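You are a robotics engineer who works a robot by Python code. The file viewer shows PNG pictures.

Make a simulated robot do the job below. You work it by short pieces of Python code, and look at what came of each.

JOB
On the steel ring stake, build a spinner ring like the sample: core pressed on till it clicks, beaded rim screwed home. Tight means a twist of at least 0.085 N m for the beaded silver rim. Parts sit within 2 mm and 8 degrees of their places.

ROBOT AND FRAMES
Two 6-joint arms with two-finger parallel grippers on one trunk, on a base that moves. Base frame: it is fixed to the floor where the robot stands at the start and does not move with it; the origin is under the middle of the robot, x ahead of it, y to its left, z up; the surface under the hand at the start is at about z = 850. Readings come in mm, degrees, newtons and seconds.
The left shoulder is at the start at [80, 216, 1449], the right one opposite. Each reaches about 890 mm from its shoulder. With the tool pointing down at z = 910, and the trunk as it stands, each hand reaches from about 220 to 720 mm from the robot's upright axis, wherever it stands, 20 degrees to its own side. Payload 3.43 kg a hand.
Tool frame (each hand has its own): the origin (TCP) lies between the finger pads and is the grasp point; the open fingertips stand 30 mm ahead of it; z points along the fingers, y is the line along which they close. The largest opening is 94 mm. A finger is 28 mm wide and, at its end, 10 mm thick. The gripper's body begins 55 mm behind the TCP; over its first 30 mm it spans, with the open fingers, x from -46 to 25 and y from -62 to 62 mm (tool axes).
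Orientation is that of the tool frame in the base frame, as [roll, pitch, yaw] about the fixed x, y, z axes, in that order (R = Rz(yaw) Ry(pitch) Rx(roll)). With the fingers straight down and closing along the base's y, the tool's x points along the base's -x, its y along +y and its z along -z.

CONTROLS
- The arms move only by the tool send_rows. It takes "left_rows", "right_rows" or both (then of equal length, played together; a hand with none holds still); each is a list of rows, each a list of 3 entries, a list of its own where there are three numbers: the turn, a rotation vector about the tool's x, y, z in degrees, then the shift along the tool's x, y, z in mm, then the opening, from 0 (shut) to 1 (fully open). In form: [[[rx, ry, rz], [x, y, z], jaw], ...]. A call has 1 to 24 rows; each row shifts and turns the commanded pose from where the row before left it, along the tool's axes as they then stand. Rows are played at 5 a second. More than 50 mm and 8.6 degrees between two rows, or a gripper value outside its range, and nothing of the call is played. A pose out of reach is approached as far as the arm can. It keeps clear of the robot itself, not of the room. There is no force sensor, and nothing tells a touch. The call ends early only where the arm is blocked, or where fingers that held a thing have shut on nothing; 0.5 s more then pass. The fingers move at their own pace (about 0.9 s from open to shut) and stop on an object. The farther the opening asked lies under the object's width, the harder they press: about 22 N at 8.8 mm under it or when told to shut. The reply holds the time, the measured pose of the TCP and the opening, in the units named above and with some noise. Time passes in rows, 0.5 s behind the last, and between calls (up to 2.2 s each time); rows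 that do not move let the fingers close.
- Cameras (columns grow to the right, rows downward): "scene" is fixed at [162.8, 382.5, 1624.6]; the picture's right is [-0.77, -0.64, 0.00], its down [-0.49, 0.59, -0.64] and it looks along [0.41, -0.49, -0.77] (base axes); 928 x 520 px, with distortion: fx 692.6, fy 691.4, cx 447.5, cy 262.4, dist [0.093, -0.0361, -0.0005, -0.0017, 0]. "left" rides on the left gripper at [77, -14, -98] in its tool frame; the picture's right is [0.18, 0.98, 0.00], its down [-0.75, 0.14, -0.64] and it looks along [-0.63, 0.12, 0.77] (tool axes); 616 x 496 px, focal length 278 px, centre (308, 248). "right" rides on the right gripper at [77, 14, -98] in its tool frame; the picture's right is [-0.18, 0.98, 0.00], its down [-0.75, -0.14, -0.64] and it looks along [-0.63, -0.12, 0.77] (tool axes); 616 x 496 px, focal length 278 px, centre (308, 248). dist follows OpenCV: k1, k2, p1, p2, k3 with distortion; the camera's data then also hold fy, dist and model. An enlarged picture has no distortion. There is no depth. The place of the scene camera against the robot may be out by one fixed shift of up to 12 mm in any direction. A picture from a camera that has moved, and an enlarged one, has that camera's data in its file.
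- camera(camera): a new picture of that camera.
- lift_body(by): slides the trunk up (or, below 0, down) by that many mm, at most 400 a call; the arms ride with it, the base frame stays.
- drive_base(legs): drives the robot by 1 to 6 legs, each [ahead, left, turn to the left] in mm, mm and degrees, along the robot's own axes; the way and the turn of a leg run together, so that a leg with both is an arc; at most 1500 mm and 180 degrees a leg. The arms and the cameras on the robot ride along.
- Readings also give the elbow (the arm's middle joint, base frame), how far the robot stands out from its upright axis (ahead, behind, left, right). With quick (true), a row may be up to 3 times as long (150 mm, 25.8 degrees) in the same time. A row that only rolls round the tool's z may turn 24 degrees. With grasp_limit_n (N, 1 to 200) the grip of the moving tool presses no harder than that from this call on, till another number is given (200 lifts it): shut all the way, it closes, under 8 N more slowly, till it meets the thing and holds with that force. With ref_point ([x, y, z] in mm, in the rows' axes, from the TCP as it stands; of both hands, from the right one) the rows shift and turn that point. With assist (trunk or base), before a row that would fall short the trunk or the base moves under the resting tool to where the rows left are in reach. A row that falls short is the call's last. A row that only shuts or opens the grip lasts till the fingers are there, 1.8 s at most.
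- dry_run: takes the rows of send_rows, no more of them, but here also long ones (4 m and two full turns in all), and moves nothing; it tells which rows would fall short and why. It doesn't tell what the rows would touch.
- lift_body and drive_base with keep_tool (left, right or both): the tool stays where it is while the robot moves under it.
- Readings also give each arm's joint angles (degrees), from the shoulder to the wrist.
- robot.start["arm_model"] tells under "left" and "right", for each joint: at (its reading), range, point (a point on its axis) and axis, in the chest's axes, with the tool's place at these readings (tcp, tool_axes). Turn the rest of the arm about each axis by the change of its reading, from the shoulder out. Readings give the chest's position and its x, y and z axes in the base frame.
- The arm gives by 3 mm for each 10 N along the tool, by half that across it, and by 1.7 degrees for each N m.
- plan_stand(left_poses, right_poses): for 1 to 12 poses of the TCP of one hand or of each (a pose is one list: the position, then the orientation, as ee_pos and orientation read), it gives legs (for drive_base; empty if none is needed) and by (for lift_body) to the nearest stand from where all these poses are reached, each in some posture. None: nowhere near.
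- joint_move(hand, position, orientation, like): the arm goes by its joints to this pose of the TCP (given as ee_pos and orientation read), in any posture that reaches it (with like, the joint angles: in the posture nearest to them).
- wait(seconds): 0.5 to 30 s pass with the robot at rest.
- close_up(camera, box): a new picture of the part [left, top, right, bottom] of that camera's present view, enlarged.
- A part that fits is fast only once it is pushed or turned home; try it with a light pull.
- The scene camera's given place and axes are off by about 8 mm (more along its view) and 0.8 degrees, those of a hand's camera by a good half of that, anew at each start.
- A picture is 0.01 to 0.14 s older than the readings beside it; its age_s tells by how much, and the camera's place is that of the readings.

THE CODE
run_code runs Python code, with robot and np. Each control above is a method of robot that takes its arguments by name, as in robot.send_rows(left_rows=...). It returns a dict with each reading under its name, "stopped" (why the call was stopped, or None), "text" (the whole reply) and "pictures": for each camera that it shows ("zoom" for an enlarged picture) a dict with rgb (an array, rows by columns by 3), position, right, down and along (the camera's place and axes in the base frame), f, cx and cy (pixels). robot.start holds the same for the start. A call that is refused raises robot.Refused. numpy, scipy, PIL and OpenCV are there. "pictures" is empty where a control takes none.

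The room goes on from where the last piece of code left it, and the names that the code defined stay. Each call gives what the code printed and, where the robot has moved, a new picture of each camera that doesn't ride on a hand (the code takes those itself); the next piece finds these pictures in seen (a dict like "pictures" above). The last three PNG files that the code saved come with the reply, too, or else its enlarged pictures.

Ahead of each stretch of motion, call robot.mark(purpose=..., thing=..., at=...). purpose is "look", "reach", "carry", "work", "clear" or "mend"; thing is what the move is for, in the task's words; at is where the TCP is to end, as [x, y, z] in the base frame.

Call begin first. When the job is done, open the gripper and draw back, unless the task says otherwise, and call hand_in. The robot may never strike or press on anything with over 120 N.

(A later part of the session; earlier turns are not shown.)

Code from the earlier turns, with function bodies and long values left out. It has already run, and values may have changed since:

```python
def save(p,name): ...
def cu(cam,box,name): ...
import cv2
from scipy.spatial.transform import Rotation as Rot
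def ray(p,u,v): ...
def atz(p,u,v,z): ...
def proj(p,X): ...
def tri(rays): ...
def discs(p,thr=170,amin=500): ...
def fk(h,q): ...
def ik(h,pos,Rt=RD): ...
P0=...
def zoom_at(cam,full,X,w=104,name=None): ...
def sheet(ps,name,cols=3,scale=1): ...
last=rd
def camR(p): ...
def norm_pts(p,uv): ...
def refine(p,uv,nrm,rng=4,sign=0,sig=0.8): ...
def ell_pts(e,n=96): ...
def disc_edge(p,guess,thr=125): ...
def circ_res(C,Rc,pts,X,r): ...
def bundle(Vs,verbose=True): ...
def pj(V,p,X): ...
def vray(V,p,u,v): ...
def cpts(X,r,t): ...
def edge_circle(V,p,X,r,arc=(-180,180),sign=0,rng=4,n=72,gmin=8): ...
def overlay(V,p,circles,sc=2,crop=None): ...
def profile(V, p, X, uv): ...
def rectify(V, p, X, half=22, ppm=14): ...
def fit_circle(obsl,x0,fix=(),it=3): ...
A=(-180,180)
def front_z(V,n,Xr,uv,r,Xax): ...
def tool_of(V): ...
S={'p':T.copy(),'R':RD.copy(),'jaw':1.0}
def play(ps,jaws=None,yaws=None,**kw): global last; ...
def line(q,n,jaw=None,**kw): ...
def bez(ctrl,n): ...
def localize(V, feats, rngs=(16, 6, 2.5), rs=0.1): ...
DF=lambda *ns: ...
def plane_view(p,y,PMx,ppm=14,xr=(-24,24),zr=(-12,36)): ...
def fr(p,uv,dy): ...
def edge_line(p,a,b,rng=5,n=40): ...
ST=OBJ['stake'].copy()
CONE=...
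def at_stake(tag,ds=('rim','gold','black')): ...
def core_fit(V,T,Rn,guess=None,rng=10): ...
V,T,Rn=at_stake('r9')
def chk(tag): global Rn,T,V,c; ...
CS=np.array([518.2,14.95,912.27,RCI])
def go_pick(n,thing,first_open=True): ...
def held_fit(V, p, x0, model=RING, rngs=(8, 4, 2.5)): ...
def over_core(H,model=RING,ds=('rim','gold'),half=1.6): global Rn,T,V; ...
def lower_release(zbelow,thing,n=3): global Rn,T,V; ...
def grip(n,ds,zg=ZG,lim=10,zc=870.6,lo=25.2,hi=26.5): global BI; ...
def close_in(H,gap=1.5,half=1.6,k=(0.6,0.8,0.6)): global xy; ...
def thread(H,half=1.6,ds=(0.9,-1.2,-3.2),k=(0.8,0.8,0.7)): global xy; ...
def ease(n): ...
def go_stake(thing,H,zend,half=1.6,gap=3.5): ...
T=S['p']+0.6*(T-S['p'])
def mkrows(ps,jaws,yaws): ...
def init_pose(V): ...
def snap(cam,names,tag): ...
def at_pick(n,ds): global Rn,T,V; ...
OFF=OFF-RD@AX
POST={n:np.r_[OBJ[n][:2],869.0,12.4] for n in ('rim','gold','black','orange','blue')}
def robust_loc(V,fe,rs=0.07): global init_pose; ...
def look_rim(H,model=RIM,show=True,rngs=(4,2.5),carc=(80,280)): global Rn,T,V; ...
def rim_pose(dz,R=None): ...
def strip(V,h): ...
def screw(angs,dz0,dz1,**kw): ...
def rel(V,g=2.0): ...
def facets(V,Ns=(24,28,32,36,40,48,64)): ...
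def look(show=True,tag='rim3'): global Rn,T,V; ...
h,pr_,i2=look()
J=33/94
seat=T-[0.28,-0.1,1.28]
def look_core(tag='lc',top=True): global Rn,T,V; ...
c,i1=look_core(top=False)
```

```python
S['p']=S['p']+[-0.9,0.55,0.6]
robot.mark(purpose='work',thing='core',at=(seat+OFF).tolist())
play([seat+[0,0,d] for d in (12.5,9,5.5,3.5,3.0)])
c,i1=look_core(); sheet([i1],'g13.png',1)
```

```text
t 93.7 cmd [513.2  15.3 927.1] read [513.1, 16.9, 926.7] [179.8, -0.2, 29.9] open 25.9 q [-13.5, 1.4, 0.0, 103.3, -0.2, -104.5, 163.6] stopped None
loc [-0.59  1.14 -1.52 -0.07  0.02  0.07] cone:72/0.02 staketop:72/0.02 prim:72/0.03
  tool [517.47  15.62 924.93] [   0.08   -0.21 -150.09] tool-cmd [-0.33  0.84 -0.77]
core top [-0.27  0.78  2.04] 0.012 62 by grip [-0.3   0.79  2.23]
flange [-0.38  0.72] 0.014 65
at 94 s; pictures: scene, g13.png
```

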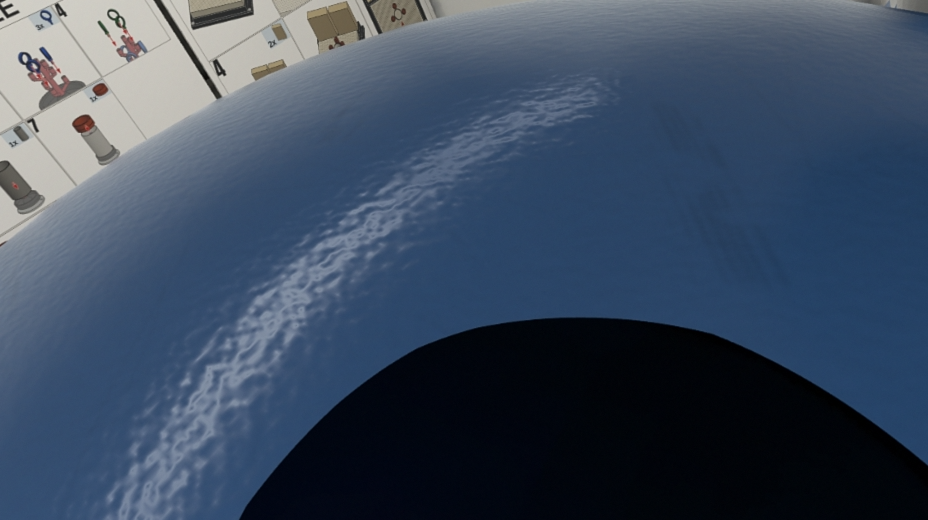

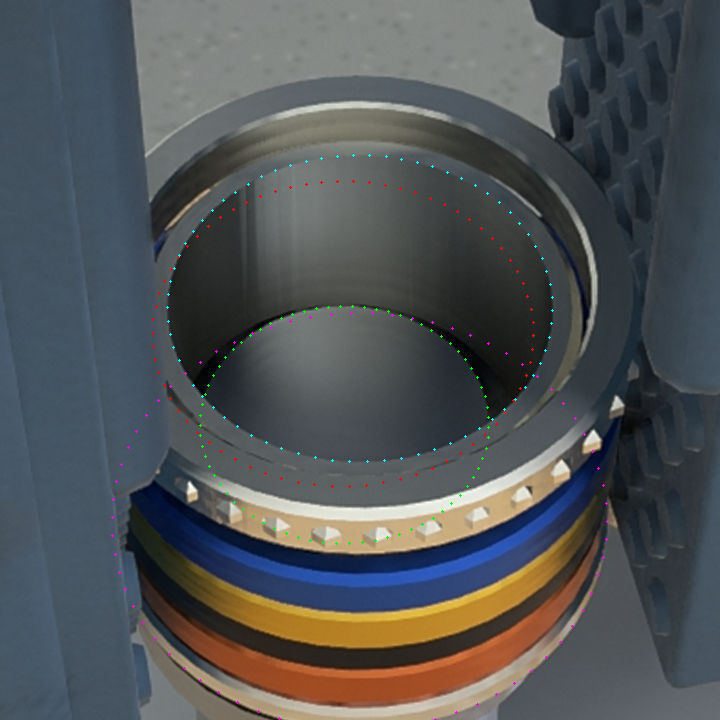

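```python
S['p']=S['p']+[-0.25,0.8,-0.3]
play([seat+[0,0,d] for d in (2.6,2.5,2.5)])
c,i1=look_core()
sheet([i1],'g14.png',1)
```

```text
t 94.4 cmd [513.2  15.3 926.6] read [513.0, 16.5, 926.7] [179.9, -0.2, 29.9] open 25.9 q [-13.3, 1.3, 0.0, 103.3, -0.1, -104.6, 163.4] stopped None
loc [-0.54  1.18 -1.61 -0.07  0.02  0.08] cone:71/0.02 staketop:72/0.02 prim:72/0.03
  tool [517.37  15.2  924.97] [   0.03   -0.13 -150.06] tool-cmd [-0.43  0.42 -0.23]
core top [-0.39  0.38  2.08] 0.009 59 by grip [-0.42  0.39  2.27]
flange [-0.5   0.32] 0.015 67
at 94 s; pictures: scene, g14.png
```

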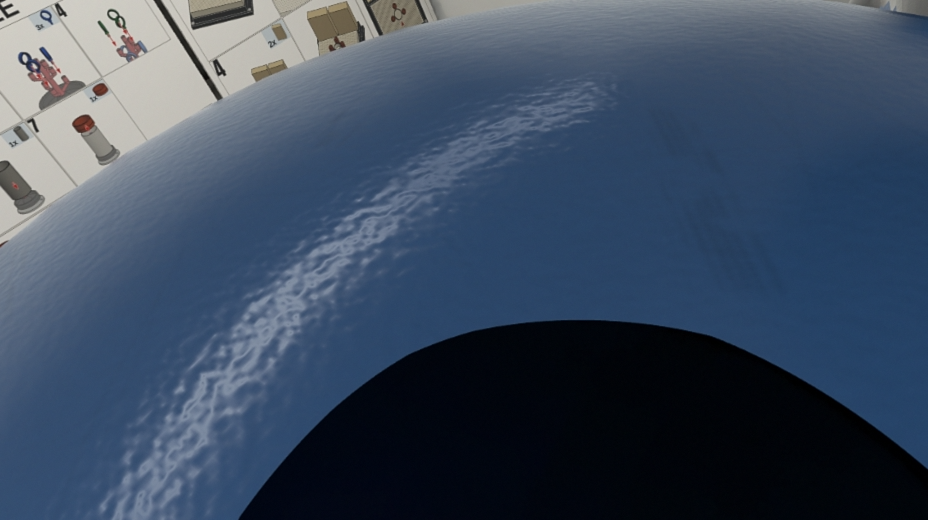

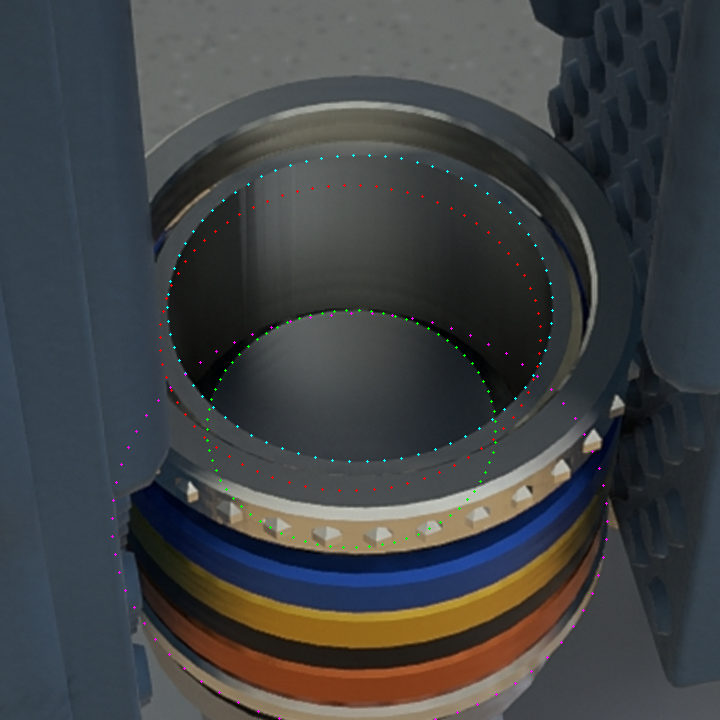

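```python
S['p']=S['p']+[-0.15,0.1,-0.1]
play([seat+[0,0,d] for d in (1.2,-0.5,-2.5,-5,-8,-10.5,-11.3,-11.3)])
h,pr_,i1=look(); sheet([i1],'g15.png',1)
```

```text
t 96.1 cmd [513.2  15.3 912.8] read [513.2, 15.3, 922.3] [179.9, -0.5, 30.0] open 26.1 q [-13.1, 1.4, 0.0, 102.3, 0.1, -103.3, 163.2] stopped None
loc [-0.9   1.12 -0.31  0.01  0.09  0.05] cone:68/0.02 staketop:72/0.01 prim:70/0.03 pcpost:44/0.02
  tool [517.94  14.99 920.58] [   0.61    0.1  -150.04] tool-cmd [0.14 0.21 9.18]
core top [0.14 0.1  0.08] 0.012 57
rim proud (np.int64(84), np.float64(1.75)) 1.7 1.66
facets (array([0.14, 0.1 , 0.08]), 48, 0.0072, 1.42)
rim in tool [0.32 0.14 8.37] twist lag -0.05
at 96 s; pictures: scene, g15.png
```

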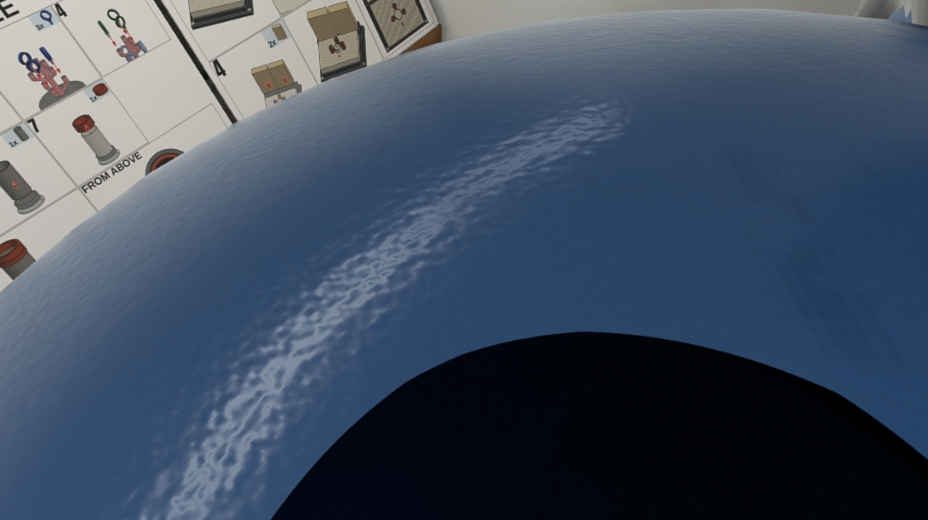

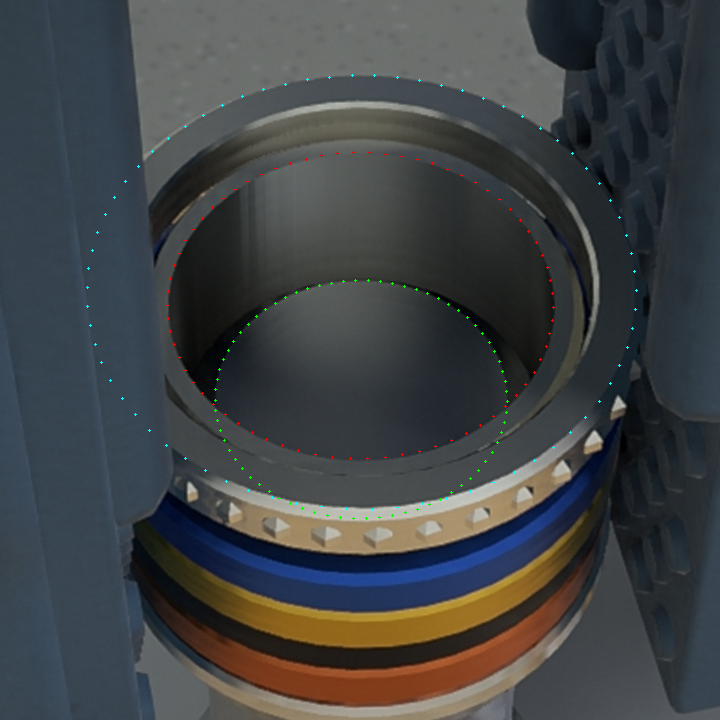

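```python
xyq=seat[:2]
play([np.r_[xyq,z] for z in (914.5,918,919.6,919.8)],jaws=[0,0,0,J],grasp_limit_n=2)
h,pr_,i1=look()
robot.mark(purpose='reach',thing='beaded silver rim',at=(np.r_[CS[:2],942]+OFF).tolist())
zs=919.8+(941.8-919.8)*ease(7)
play([np.r_[CS[:2],z] for z in zs],yaws=[-14,-24,-24,-24,-24,-24,-16])
h,pr_,i2=look(); sheet([i1,i2],'g16.png',2)
```

```text
t 97.7 cmd [513.2  15.3 921.2] read [514.6, 16.0, 921.6] [180.0, 0.1, 30.0] open 34.0 q [-13.3, 1.6, 0.0, 102.1, -0.1, -103.7, 163.3] stopped None
loc [-1.39  0.64 -0.21 -0.05  0.07  0.13] cone:62/0.02 staketop:72/0.02 prim:66/0.03 pcpost:46/0.02
  tool [519.15  15.26 919.82] [  -0.11   -0.16 -150.05] tool-cmd [1.35 0.48 0.02]
core top [0.55 0.09 0.02] 0.012 59
rim proud (np.int64(83), np.float64(1.75)) 1.82 1.77
facets (array([0.55, 0.09, 0.02]), 48, 0.0089, 1.47)
rim in tool [-0.45 -0.02  7.56] twist lag -0.05
Traceback (most recent call last):
  File "code79", line 7, in <module>
    play([np.r_[CS[:2],z] for z in zs],yaws=[-14,-24,-24,-24,-24,-24,-16])
    ~~~~^^^^^^^^^^^^^^^^^^^^^^^^^^^^^^^^^^^^^^^^^^^^^^^^^^^^^^^^^^^^^^^^^^
  File "code14", line 17, in play
    last=robot.send_rows(right_rows=rows,**kw); S.update(p=p,R=R,jaw=j)
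Refused: row 1 steps farther than a row can; nothing moved
at 98 s; pictures: scene, 521_zoom.png, 522_zoom.png, 523_zoom.png
```

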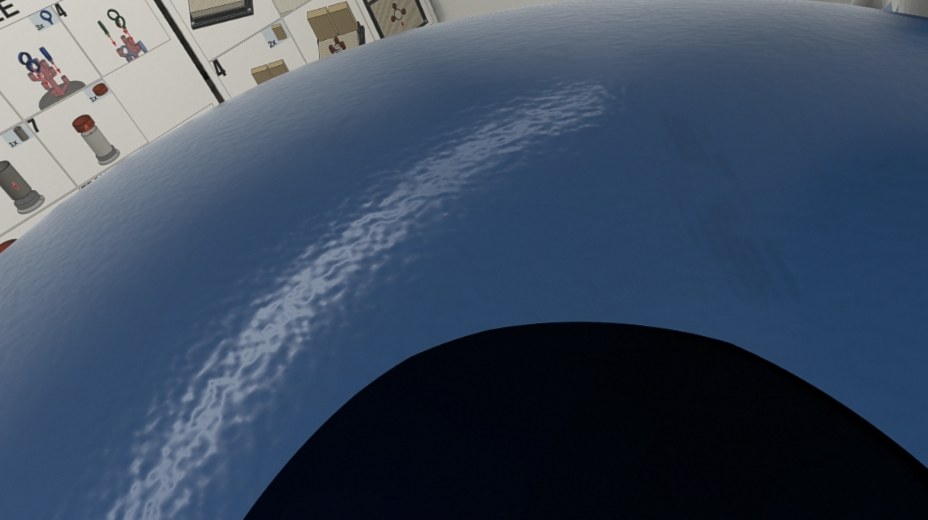

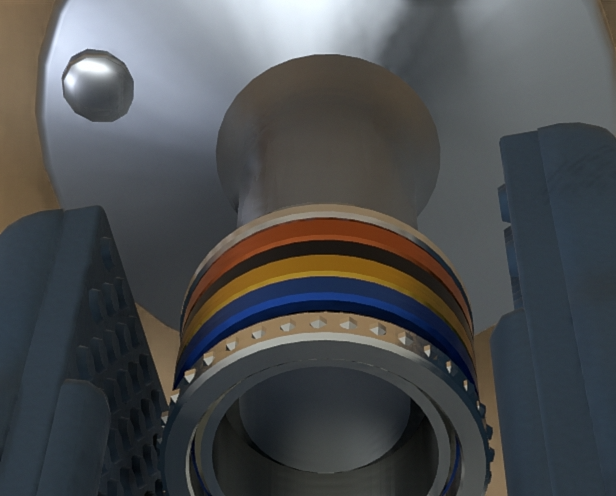

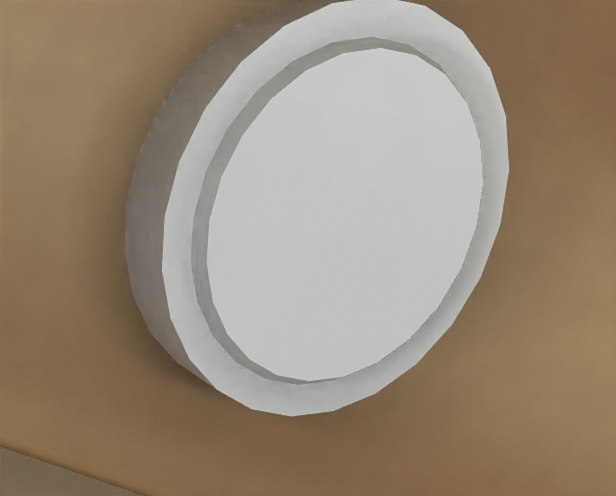

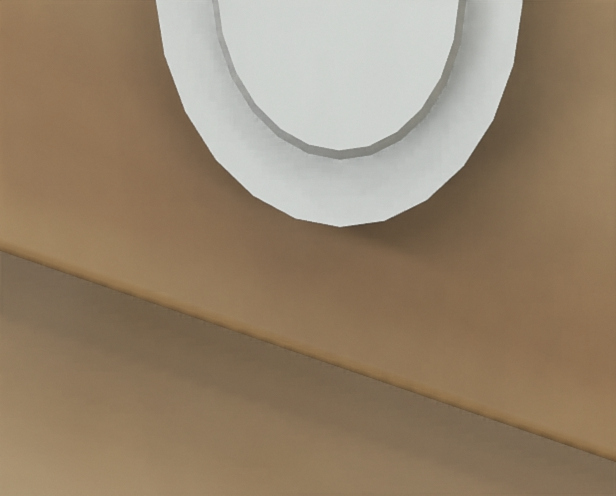

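```python
S['p']=T.copy(); p0=T.copy(); seat=p0-[0.55,0.09,0]
robot.mark(purpose='mend',thing='core',at=(seat+OFF).tolist())
play([p0],jaws=[0],grasp_limit_n=8)
assert 25.5<last['right_opening']<27.3
GT=np.array([-0.45,0.05,7.55])
play([seat+[0,0,d] for d in (4,13,23,29,30,26,18,13,9,5.5,4,4)])
c,i1=look_core(); sheet([i1],'g17.png',1)
```

```text
t 98.8 cmd [514.6  15.8 921.2] read [514.2, 16.0, 921.4] [180.0, 0.1, 30.0] open 26.5 q [-13.3, 1.6, 0.0, 102.1, -0.1, -103.6, 163.3] stopped None
t 101.2 cmd [514.   15.7 925.2] read [513.3, 14.8, 923.4] [179.9, 0.1, 29.9] open 26.5 q [-13.4, 1.3, 0.0, 103.1, -0.2, -104.4, 163.4] stopped None
loc [-0.84  0.93 -0.74 -0.05  0.11  0.01] cone:71/0.02 staketop:72/0.01 prim:62/0.03 pcpost:42/0.03
  tool [517.16  15.22 923.39] [   0.01   -0.25 -150.06] tool-cmd [-1.44  0.04 -0.44]
core top [-1.13  0.08  3.8 ] 0.013 53 by grip [-1.39 -0.03  3.57]
flange [-1.21  0.01] 0.01 69
at 101 s; pictures: scene, g17.png
```

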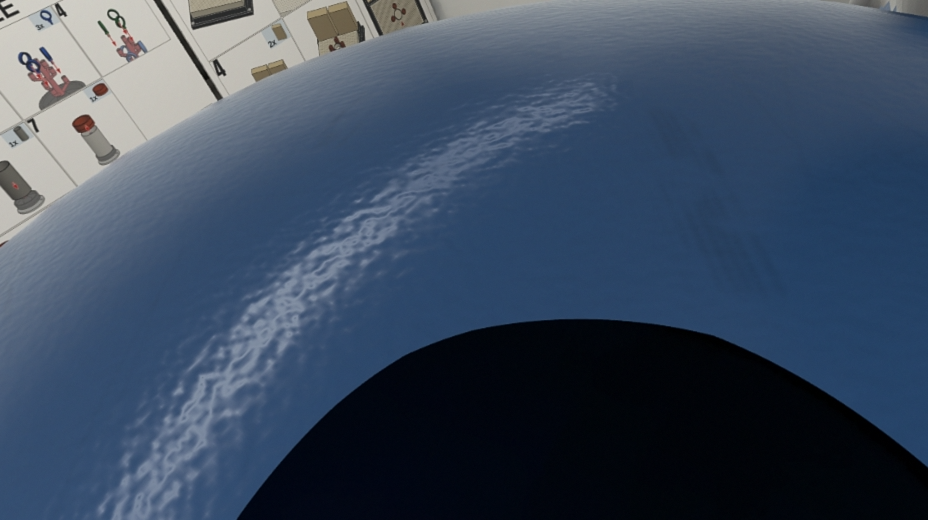

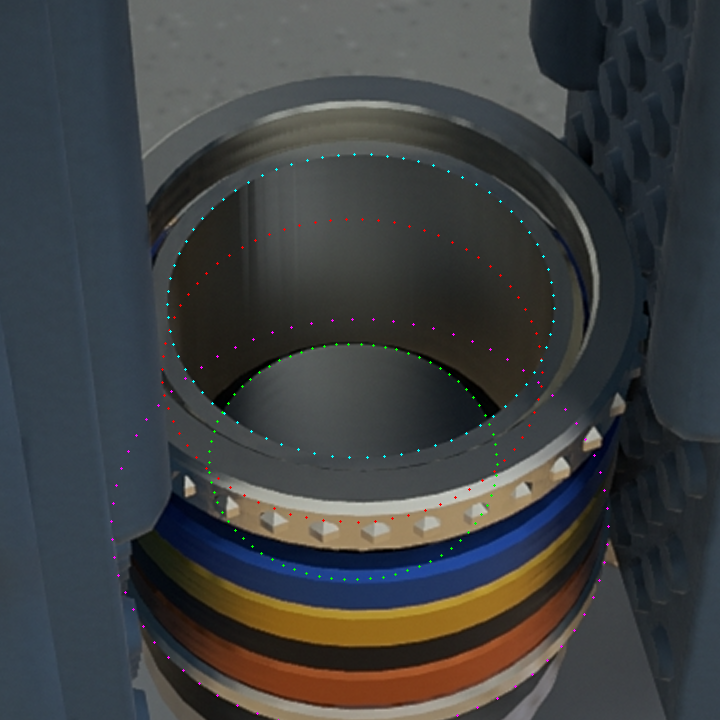

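```python
S['p']=S['p']+[-1.15,0,-0.3]
play([seat+[0,0,d] for d in (3.2,2.3,2.2,2.2)],jaws=[0,0,0,J])
GT0=GT.copy()
V=snap('right',['stake','cone','rim','cpost'],'free')
T,Rn=robust_loc(V,[('cone','cone',CONE,(-105,105),0),('stake','staketop',ST,(130,230),-1),('rim','prim',POST['rim'],(-140,140),-1),('cpost','pc',POST['cpost'],(-140,140),-1)])
def find_core(V):
    best=None
    for dz in (0,0.7,1.4,2.1):
        for dx,dy in ((0,0),(.6,0),(-.6,0),(0,.6),(0,-.6)):
            try: c,e,n=fit_circle([(V,V['z']['stake'],A,1,5)],CS+[dx,dy,dz,0],fix=(3,))
            except Exception: continue
            if best is None or n/(e+.01)>best[0]: best=(n/(e+.01),c,e,n)
    return best[1:]
c,e,n=find_core(V);print('core',np.round(c-CS,2),e,n)
Vv,pv=rectify(V,V['z']['stake'],CS[:3]-[0,0,5],18,20); sheet([overlay(Vv,pv,[CS,ST,c],1)],'g18.png',1)
```

```text
t 103.2 cmd [514.   15.7 923.4] read [514.6, 15.7, 923.9] [180.0, 0.1, 30.0] open 32.7 q [-13.1, 1.6, 0.0, 102.5, -0.1, -104.2, 163.2] stopped None
loc [-1.33 -0.04 -1.28 -0.02  0.12  0.02] cone:64/0.02 staketop:72/0.01 prim:72/0.03 pc:45/0.03
  tool [519.28  14.14 922.39] [  -0.15   -0.19 -150.05] tool-cmd [ 0.67 -1.03  0.37]
core [-0.28  0.2   1.24  0.  ] 0.012 58
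at 103 s; pictures: scene, g18.png
```

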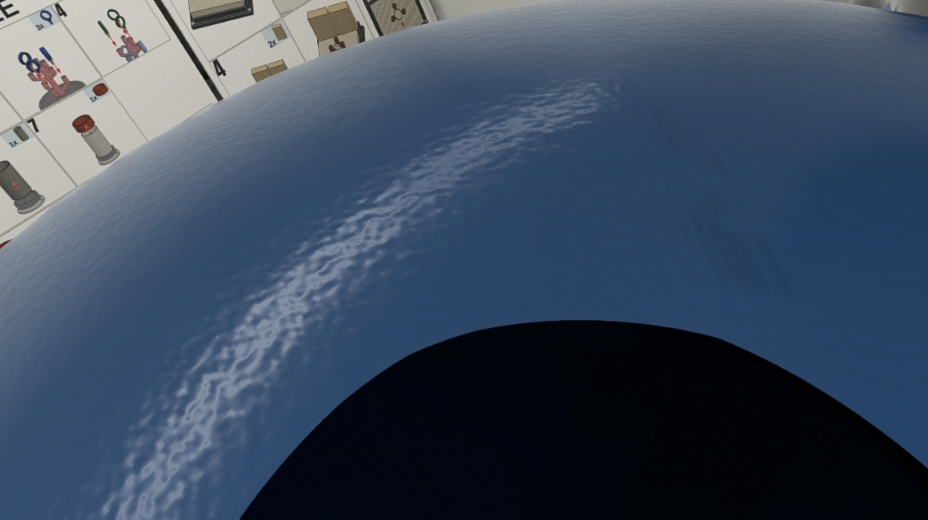

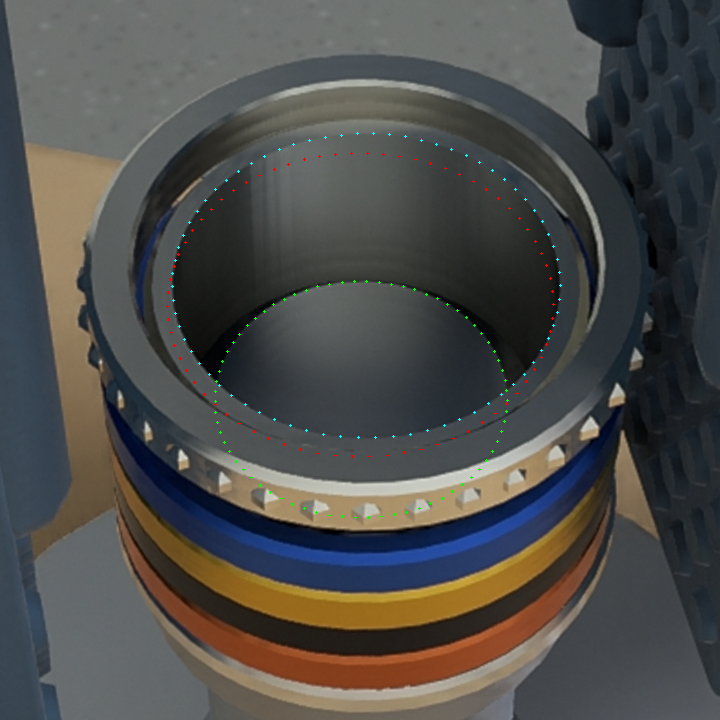

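```python
S['p']=S['p']+[0.45,-0.5,0.2]
robot.mark(purpose='reach',thing='core',at=(np.r_[CS[:2],946.6]+OFF).tolist())
ax=CS[:2].copy(); JP=16/94
ps=[np.r_[ax,z] for z in (926,935,945,949.5)]+[np.r_[ax,949.5]]*13
yw=[-4,-8.5,-8.5,-8.5]+[-18]+[-23.9]*11+[-9.6]
print(sum(yw))
play(ps,jaws=[J]*6+[JP]*11,yaws=yw)
def look(tag='rim4'):
    global V,T,Rn
    V=snap('right',['stake','cone','rim','cpost','gold','black','green'],tag)
    fe=[('cone','cone',CONE,(-105,105),0),('stake','staketop',ST,(135,225),-1)]
    for n in ('rim','cpost','gold','black','green'):
        if n in V['z']:
            pz=V['z'][n];u,v=np.round(pj(V,pz,P0[n][:3])).astype(int)
            if 0<=v<496 and 0<=u<616 and pz['rgb'][v,u].min()>100: fe+=DF(n) if n=='green' else [(n,'p'+n,POST[n],(-140,140),-1)]
    T,Rn=robust_loc(V,fe); c,e,n=find_core(V);print('core',np.round(c-CS,2),e,n,'twist lag',round(Rot.from_matrix(Rn.T@S['R']).as_rotvec(degrees=True)[2],2))
    Vv,pv=rectify(V,V['z']['stake'],CS[:3]-[0,0,5],18,20)
    return c,overlay(Vv,pv,[CS,ST,[CS[0],CS[1],893.57,13.35]],1)
c,i1=look(); sheet([i1],'g19.png',1)
```

```text
-320.0
t 107.1 cmd [513.6  15.5 950.9] read [515.0, 13.9, 953.5] [179.8, -0.1, -9.6] open 14.9 q [-13.2, 2.3, 0.0, 106.9, -0.2, -109.3, -157.2] stopped None
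loc [ 0.14  0.88 -0.02 -0.01  0.06  0.01] cone:64/0.02 staketop:72/0.02 prim:43/0.03 pcpost:72/0.03
  tool [518.93  14.41 951.25] [ -0.07   0.3  170.33] tool-cmd [ 0.73 -0.54  1.75]
core [-0.29  0.1   1.22  0.  ] 0.012 31 twist lag 0.33
at 107 s; pictures: scene, g19.png
```

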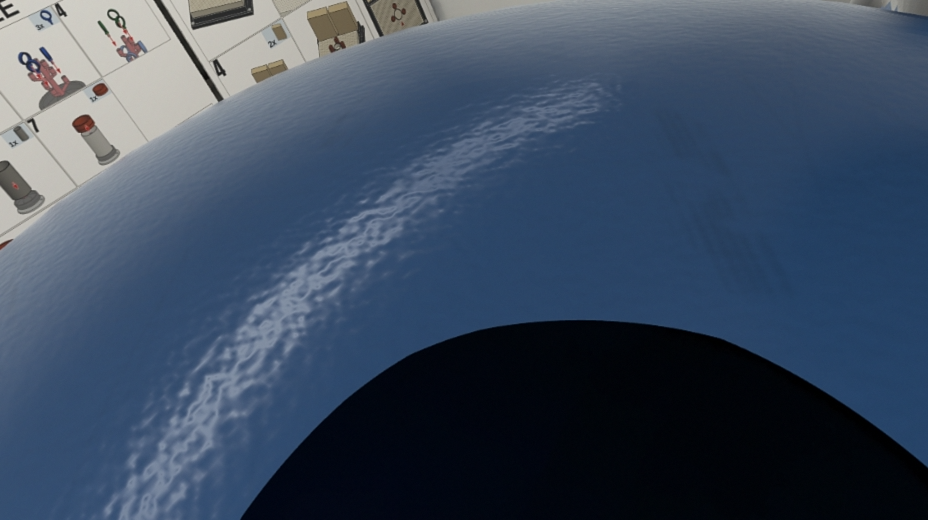

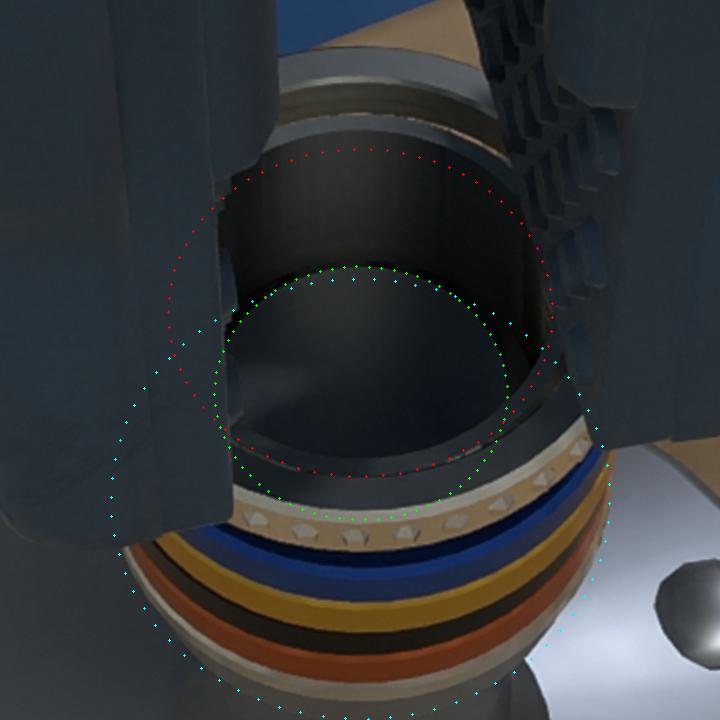

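```python
S['p']=S['p']+[0.5,-0.35,0.7]
robot.mark(purpose='work',thing='core',at=(np.r_[CS[:2],945.3]+OFF).tolist())
play([np.r_[ax,z] for z in (948.5,947,945.8,944.6,943.4,942.6,942.6)])
c,i1=look(); sheet([i1],'g20.png',1)
```

```text
t 108.5 cmd [513.6  15.5 944. ] read [512.3, 14.3, 946.0] [179.9, -0.3, -9.8] open 14.9 q [-13.4, 1.8, 0.0, 106.4, -0.2, -107.9, -156.8] stopped None
loc [-1.8   0.13 -0.21 -0.01  0.04  0.06] cone:63/0.02 staketop:72/0.02 prim:43/0.03 pcpost:72/0.03
  tool [517.38  15.1  945.08] [ -0.4    0.24 170.1 ] tool-cmd [-0.82  0.15  2.48]
core [-0.47  0.1  -0.13  0.  ] 0.01 30 twist lag 0.1
at 109 s; pictures: scene, g20.png
```

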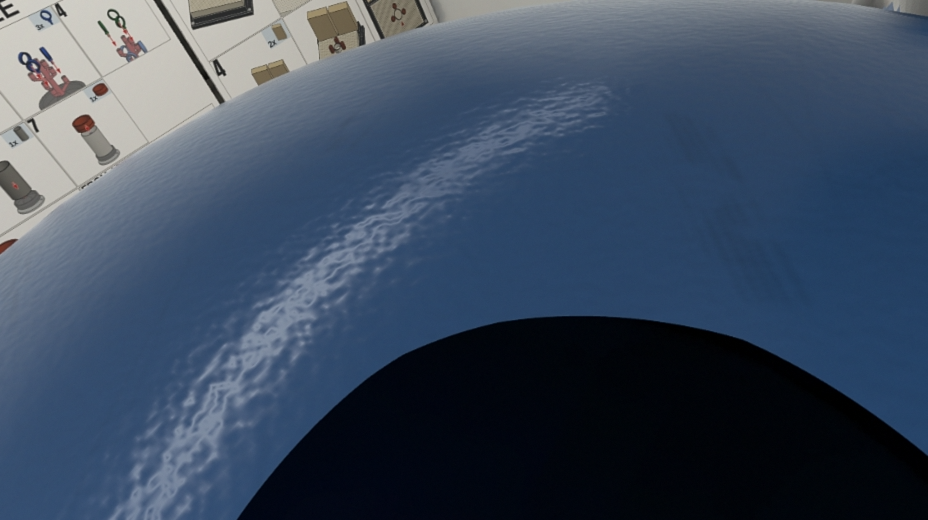

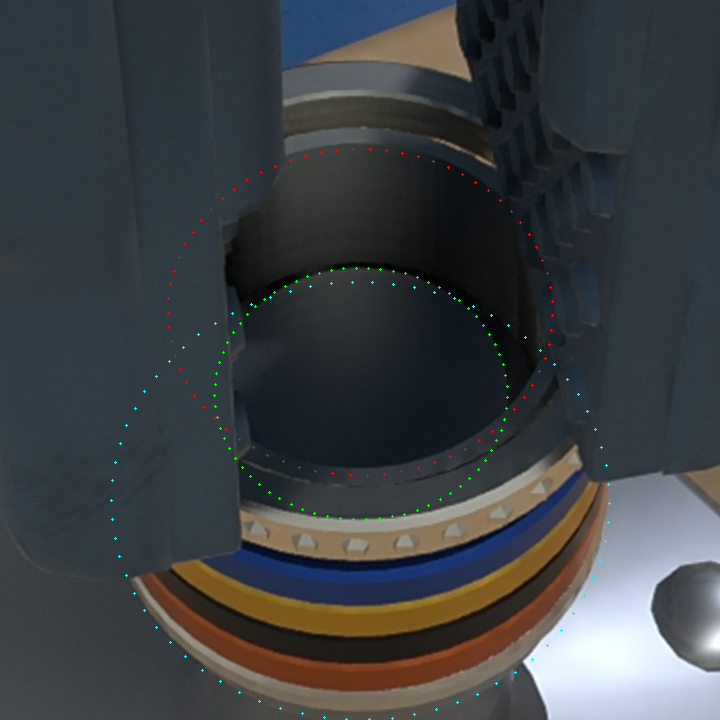

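```python
robot.mark(purpose='work',thing='beaded silver rim',at=(np.r_[CS[:2],944.4]+OFF).tolist())
def face(angs,z0,z1,pre=()):
    t=np.cumsum(angs)/sum(angs)
    play([np.r_[ax,z] for z in pre]+[np.r_[ax,z0+(z1-z0)*k] for k in t],yaws=[0]*len(pre)+list(angs))
def state(V,c,g=None):
    p=V['z']['stake']
    cc=fit_circle([(V,p,A,1,3)],np.r_[c[:2],CS[2:]],fix=(2,3))[0] if abs(c[2]-CS[2])<0.6 else c
    best=None
    for dz in np.arange(-0.6,2.6,0.2):
        X=np.r_[cc[:2],cc[2]+dz];sc=0
        for r_,d_,arc in ((13.49,-3.29,(-35,35)),(13.16,0,(160,200))):
            E=edge_circle(V,p,X+[0,0,d_],r_,arc,0,3,40,4); sc+=(abs(circ_res(V['C'],V['R'],E,X+[0,0,d_],r_))<0.08).sum()
        if best is None or sc>best[0]: best=(sc,dz)
    a=fit_circle([(V,p,(-35,35),0,3)],np.r_[cc[:2],cc[2]+best[1]-3.29,13.49],fix=(0,1,3))[0][2]+3.29-cc[2]
    b=fit_circle([(V,p,(160,200),0,2.5)],np.r_[cc[:2],cc[2]+best[1],13.16],fix=(0,1,3))[0][2]-cc[2]
    # bead strip in world angles (ticks every 10 deg)
    a0=np.round(np.degrees(np.arctan2(V['C'][1]-cc[1],V['C'][0]-cc[0]))/10)*10
    Aa,Z=np.meshgrid(np.radians(a0+np.arange(-50,50,0.1)),np.arange(2.2,-2.2,-0.04))
    uv=pj(V,p,np.stack([cc[0]+13.6*np.cos(Aa),cc[1]+13.6*np.sin(Aa),cc[2]+a-1.82+Z],-1)).astype(np.float32)
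    im=cv2.remap(np.asarray(p['rgb']).astype(np.uint8),uv[...,0],uv[...,1],cv2.INTER_CUBIC); im[:14,::100]=(255,0,0); wstrips.append(im)
    sheet(wstrips[-6:],f'w{len(wstrips)}.png',1)
    print('core xy',np.round(cc[:2]-CS[:2],2),'rim proud',round(a,2),round(b,2),'facets',facets(V,(48,))[2:]); return cc,(a+b)/2
wstrips=[]
state(V,c)
face([8,16,20,20,20,14],943.6,943.4,pre=(943.6,))
c,i1=look(); state(V,c); sheet([i1],'g21.png',1)
```

```text
core xy [-0.4   0.06] rim proud 1.8 1.81 facets (0.0093, -2.04)
t 110.3 cmd [513.6  15.5 944.8] read [512.9, 15.3, 946.8] [-179.8, -0.1, -107.8] open 14.9 q [-13.4, 2.0, 0.0, 106.1, -0.2, -108.0, -58.7] stopped None
loc [-1.7   1.13 -0.07  0.05 -0.01  0.08] cone:70/0.02 staketop:72/0.01 prim:72/0.03 pcpost:46/0.02 pgold:71/0.03 pblack:72/0.03 green:72/0.03
  tool [517.71  15.46 944.99] [-0.15 -0.03 72.19] tool-cmd [-0.49  0.51  1.59]
numpy/_core/fromnumeric.py:3860: RuntimeWarning: Mean of empty slice.
  return _methods._mean(a, axis=axis, dtype=dtype,
numpy/_core/_methods.py:144: RuntimeWarning: invalid value encountered in scalar divide
  ret = ret.dtype.type(ret / rcount)
core [-0.5  -0.11  0.18  0.  ] 0.014 26 twist lag 0.19
core xy [-0.42 -0.01] rim proud 1.63 1.56 facets (0.0027, -2.29)
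at 110 s; pictures: scene, w1.png, w2.png, g21.png
```

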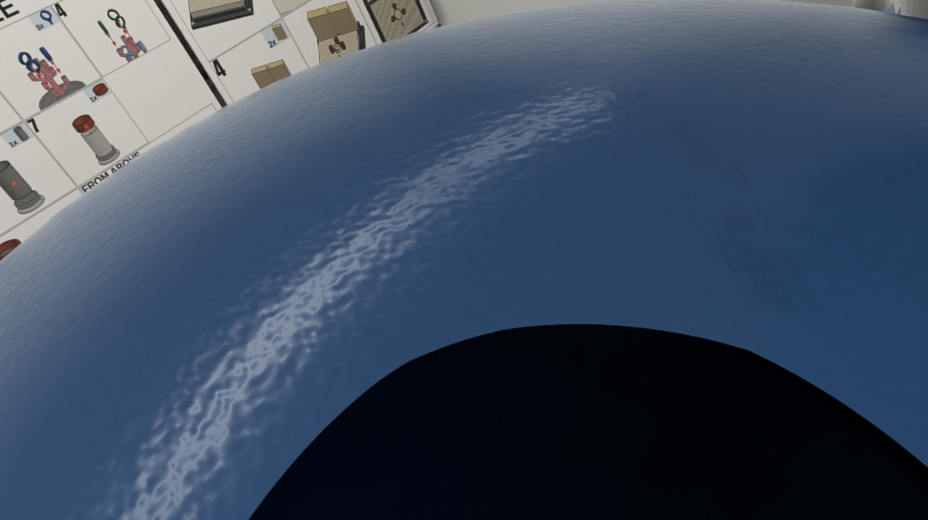

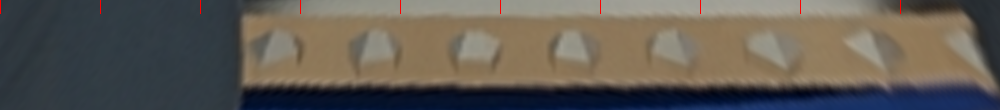

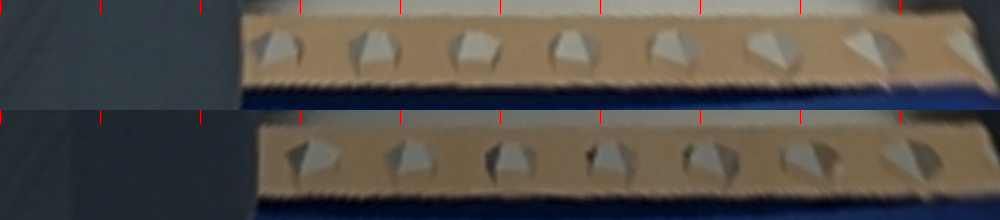

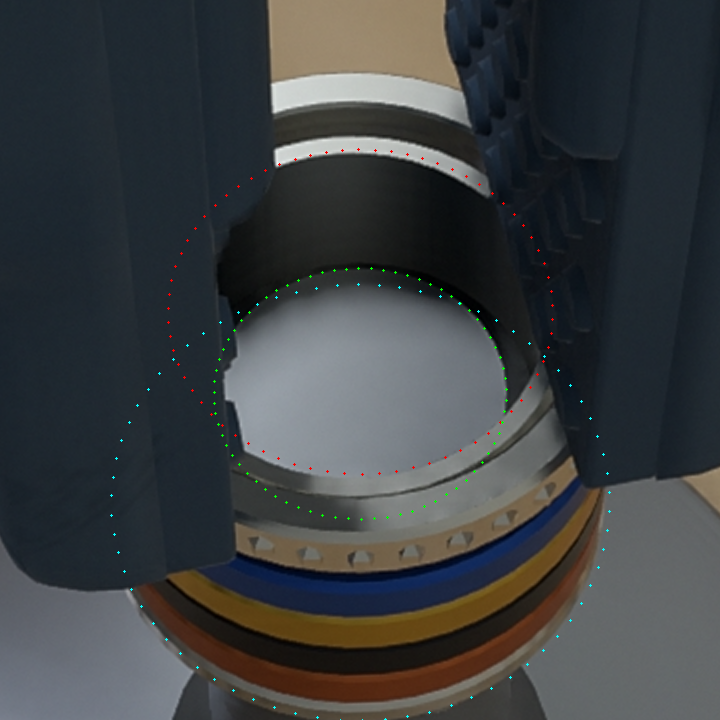

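```python
face([10,20]+[23.5]*7+[18,9.5],943.4,942.9)
c,i1=look(); state(V,c); sheet([i1],'g22.png',1)
```

```text
t 112.9 cmd [513.6  15.5 944.3] read [513.2, 14.6, 946.1] [-180.0, 0.0, 30.2] open 14.9 q [-13.2, 2.0, 0.0, 106.1, 0.0, -108.1, 163.0] stopped None
loc [-1.36 -0.12 -0.17 -0.    0.09  0.04] cone:72/0.02 staketop:72/0.02 prim:72/0.03 pcpost:44/0.02
  tool [517.79  14.82 944.46] [  -0.02   -0.07 -149.79] tool-cmd [-0.41 -0.13  1.56]
core [-0.2  -0.04  0.05  0.  ] 0.011 29 twist lag 0.21
core xy [-0.23 -0.04] rim proud 1.2 1.16 facets (0.0082, 2.61)
at 113 s; pictures: scene, w3.png, g22.png
```

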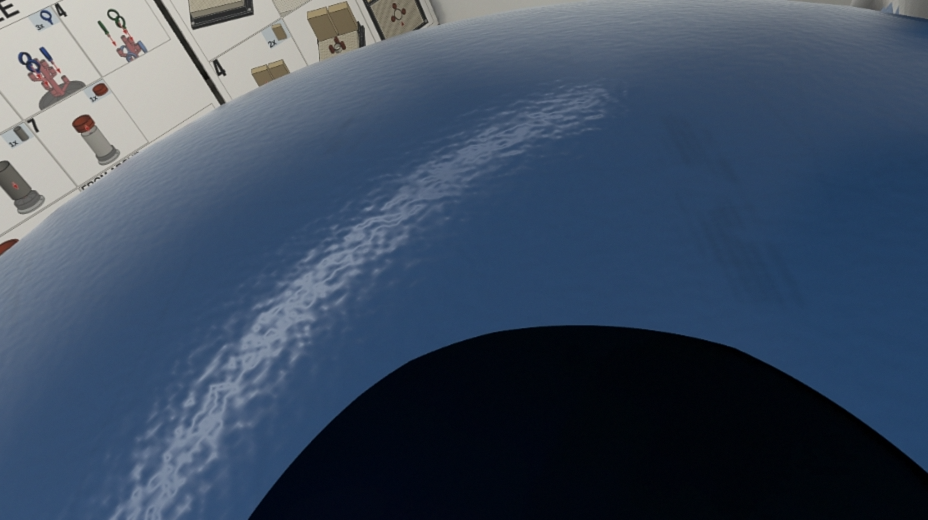

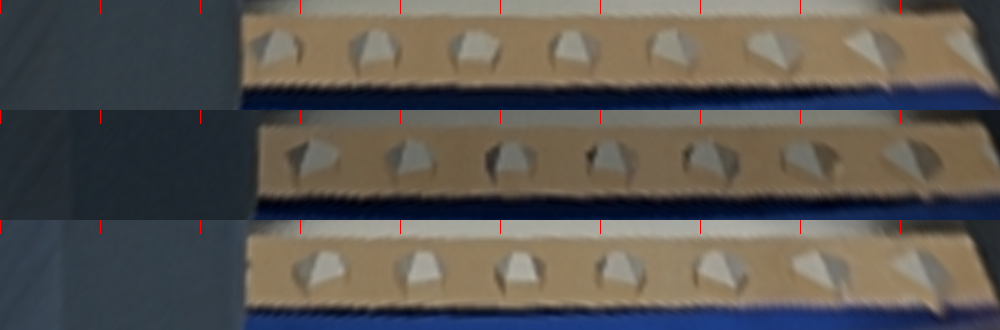

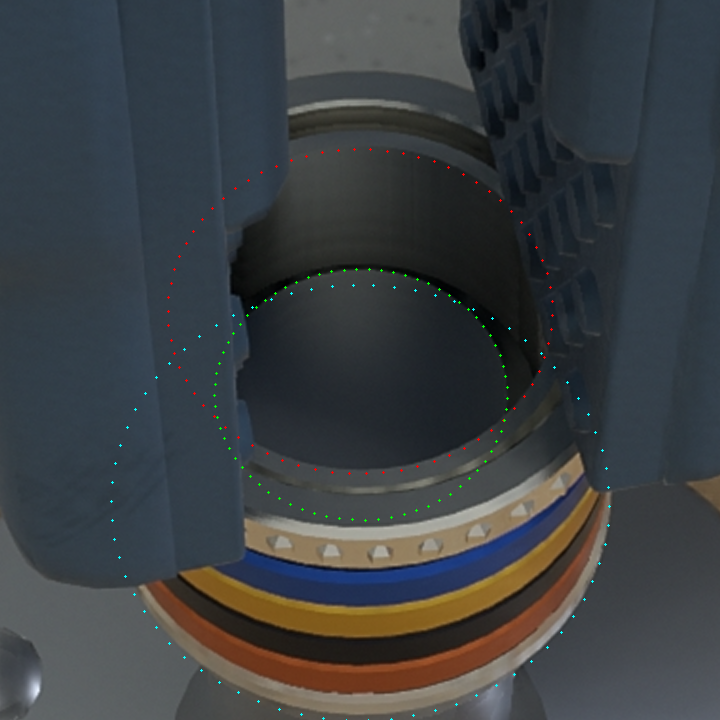

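```python
def windback(zup,ang=320,jaw=None):
    n=int(np.ceil((ang-24)/23.9)); yw=[0,-6]+[-(ang-24)/n]*n+[-14,-4]
    play([np.r_[ax,zup-1],np.r_[ax,zup]]+[np.r_[ax,zup]]*(n+1)+[np.r_[ax,zup-0.8]],yaws=yw,jaws=None if jaw is None else [S['jaw']]*2+[jaw]*(n+2))
windback(947.5)
c,i0=look(); state(V,c)
face([8,18]+[23.7]*11+[22,11.3],943.0,942.35,pre=(945,943.6,943.0))
c,i1=look(); state(V,c); sheet([i0,i1],'g23.png',2)
```

```text
t 116.6 cmd [513.6  15.5 948.1] read [514.2, 14.5, 947.8] [180.0, 0.3, -10.1] open 14.9 q [-13.1, 2.2, 0.0, 106.2, 0.0, -108.6, -156.7] stopped None
loc [-1.79  0.6   0.14 -0.05  0.07 -0.05] cone:62/0.02 staketop:69/0.02 prim:41/0.03 pcpost:72/0.03
  tool [518.09  14.44 946.09] [  0.43   0.1  169.84] tool-cmd [-0.11 -0.51 -0.61]
core [-0.25 -0.16  0.    0.  ] 0.013 30 twist lag -0.16
core xy [-0.25 -0.16] rim proud 1.2 1.29 facets (0.0125, 1.64)
t 120.6 cmd [513.6  15.5 943.8] read [513.8, 14.7, 946.1] [180.0, 0.0, 29.9] open 14.9 q [-13.2, 2.0, 0.0, 105.9, 0.0, -107.9, 163.4] stopped None
loc [-0.98  0.85  0.06  0.01  0.05  0.09] cone:72/0.02 staketop:72/0.01 prim:72/0.03 pcpost:45/0.02
  tool [518.25  15.27 943.94] [   0.02   -0.01 -150.11] tool-cmd [0.05 0.32 1.59]
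core [0.08 0.23 0.04 0.  ] 0.008 29 twist lag -0.11
core xy [0.06 0.23] rim proud 0.62 0.62 facets (0.0089, -1.96)
at 121 s; pictures: scene, w4.png, w5.png, g23.png
```

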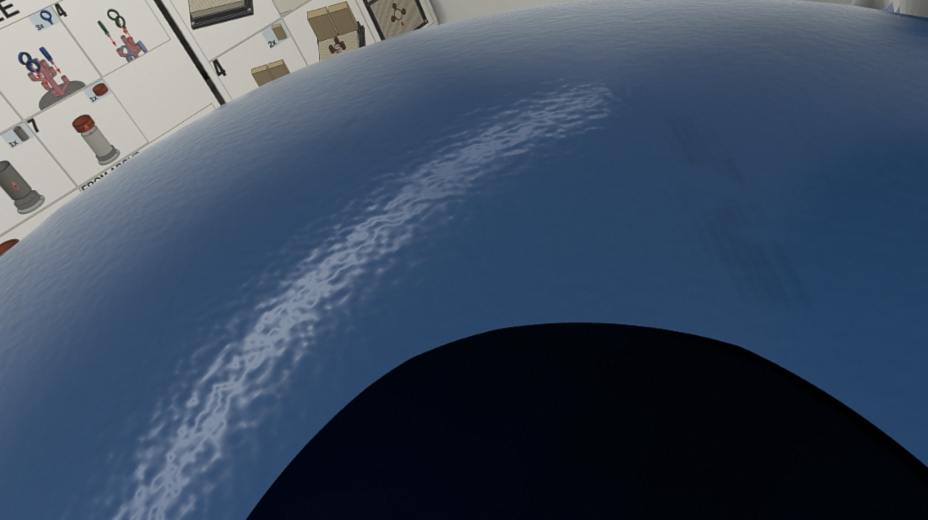

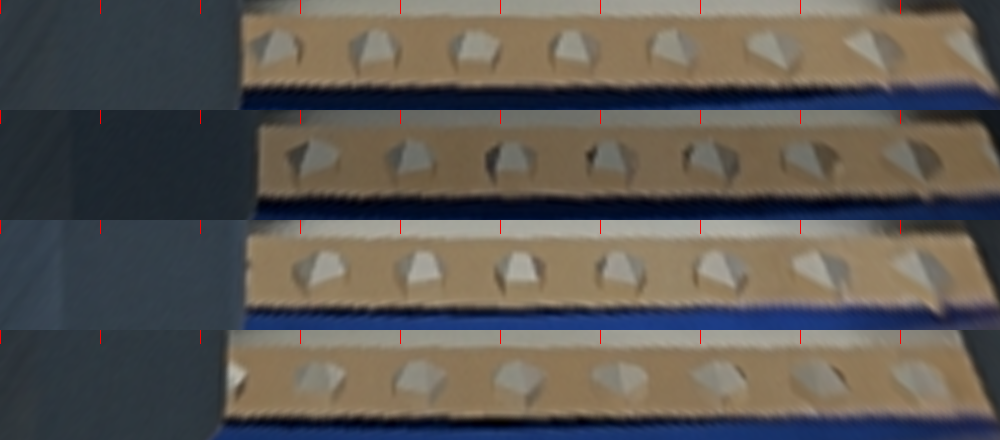

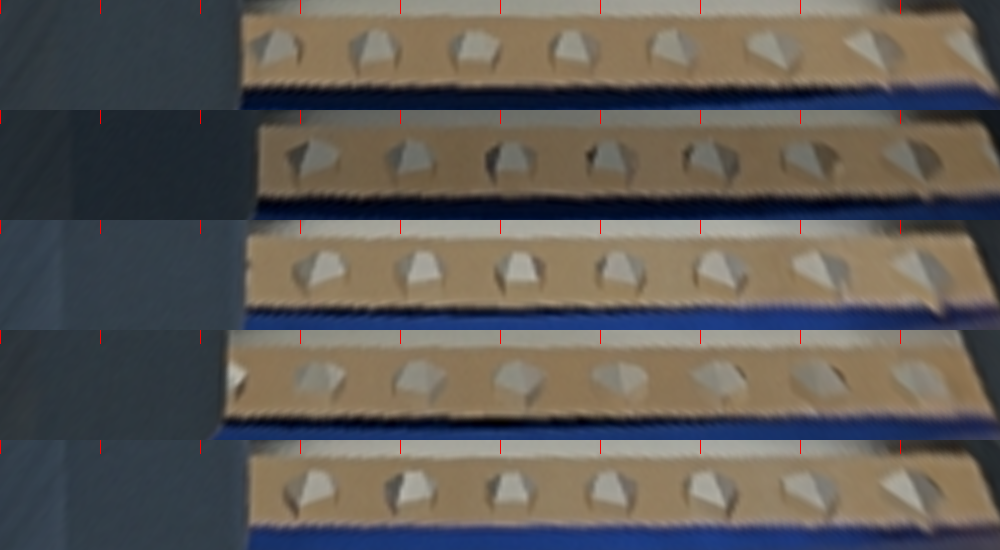

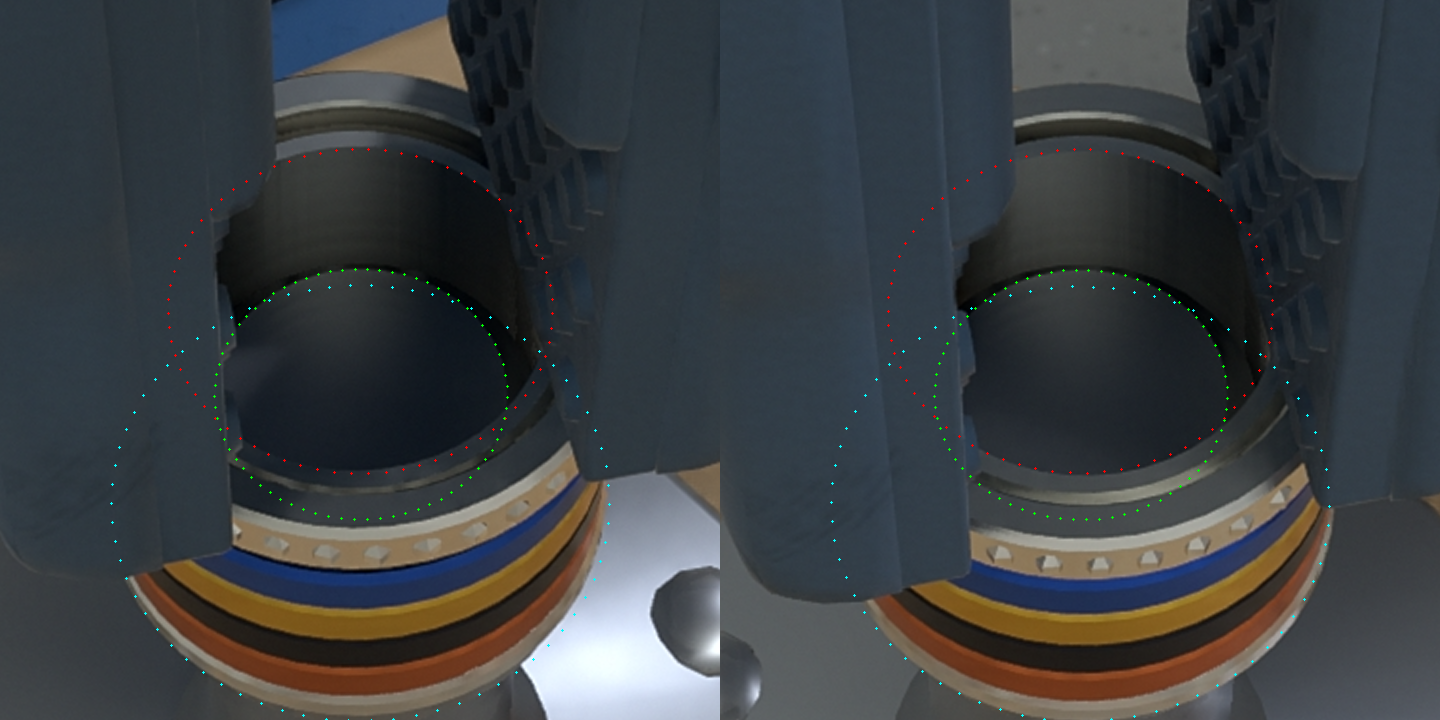

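```python
def windback(zup,ang=320,jaw=None,**kw):
    n=int(np.ceil((ang-24)/23.9)); yw=[0,-6]+[-(ang-24)/n]*n+[-14,-4]
    play([np.r_[ax,zup-1],np.r_[ax,zup]]+[np.r_[ax,zup]]*(n+1)+[np.r_[ax,zup-0.8]],yaws=yw,jaws=None if jaw is None else [S['jaw']]*2+[jaw]*(n+2),**kw)
windback(947.0,jaw=21.3/94,grasp_limit_n=200)
c,i0=look(); state(V,c)
assert last['right_opening']<23 and np.hypot(*(T-CS[:3])[:2])<1.2
face([8,18]+[23.7]*11+[22,11.3],942.4,941.8,pre=(944.4,943.0,942.4))
c,i1=look(); state(V,c); sheet([i0,i1],'g24.png',2)
```

```text
t 124.2 cmd [513.6  15.5 947.6] read [513.8, 16.9, 948.0] [179.9, 0.2, -10.0] open 21.7 q [-13.4, 2.2, 0.0, 106.2, 0.0, -108.5, -156.6] stopped None
loc [-1.31 -0.9   0.13  0.01  0.04 -0.02] cone:63/0.02 staketop:72/0.01 prim:41/0.03 pcpost:72/0.03
  tool [517.82  15.79 945.95] [  0.4    0.13 170.  ] tool-cmd [-0.38  0.84 -0.25]
core [-0.01  0.17 -0.06  0.  ] 0.012 61 twist lag 0.0
core xy [0.03 0.15] rim proud 0.61 0.76 facets (0.0083, -2.05)
t 128.2 cmd [513.6  15.5 943.2] read [513.6, 14.3, 945.2] [-179.8, -0.2, 29.7] open 21.7 q [-13.1, 2.0, 0.0, 105.9, 0.2, -107.8, 163.4] stopped None
loc [-0.93  0.86 -0.4   0.02  0.09  0.01] cone:72/0.02 staketop:72/0.01 prim:72/0.03 pcpost:45/0.02
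  tool [518.28  14.64 943.52] [   0.08    0.13 -150.23] tool-cmd [ 0.08 -0.31  1.72]
core [ 0.39 -0.22 -0.1   0.  ] 0.01 62 twist lag -0.23
core xy [ 0.46 -0.2 ] rim proud 0.26 0.23 facets (0.0064, -1.2)
at 128 s; pictures: scene, w6.png, w7.png, g24.png
```

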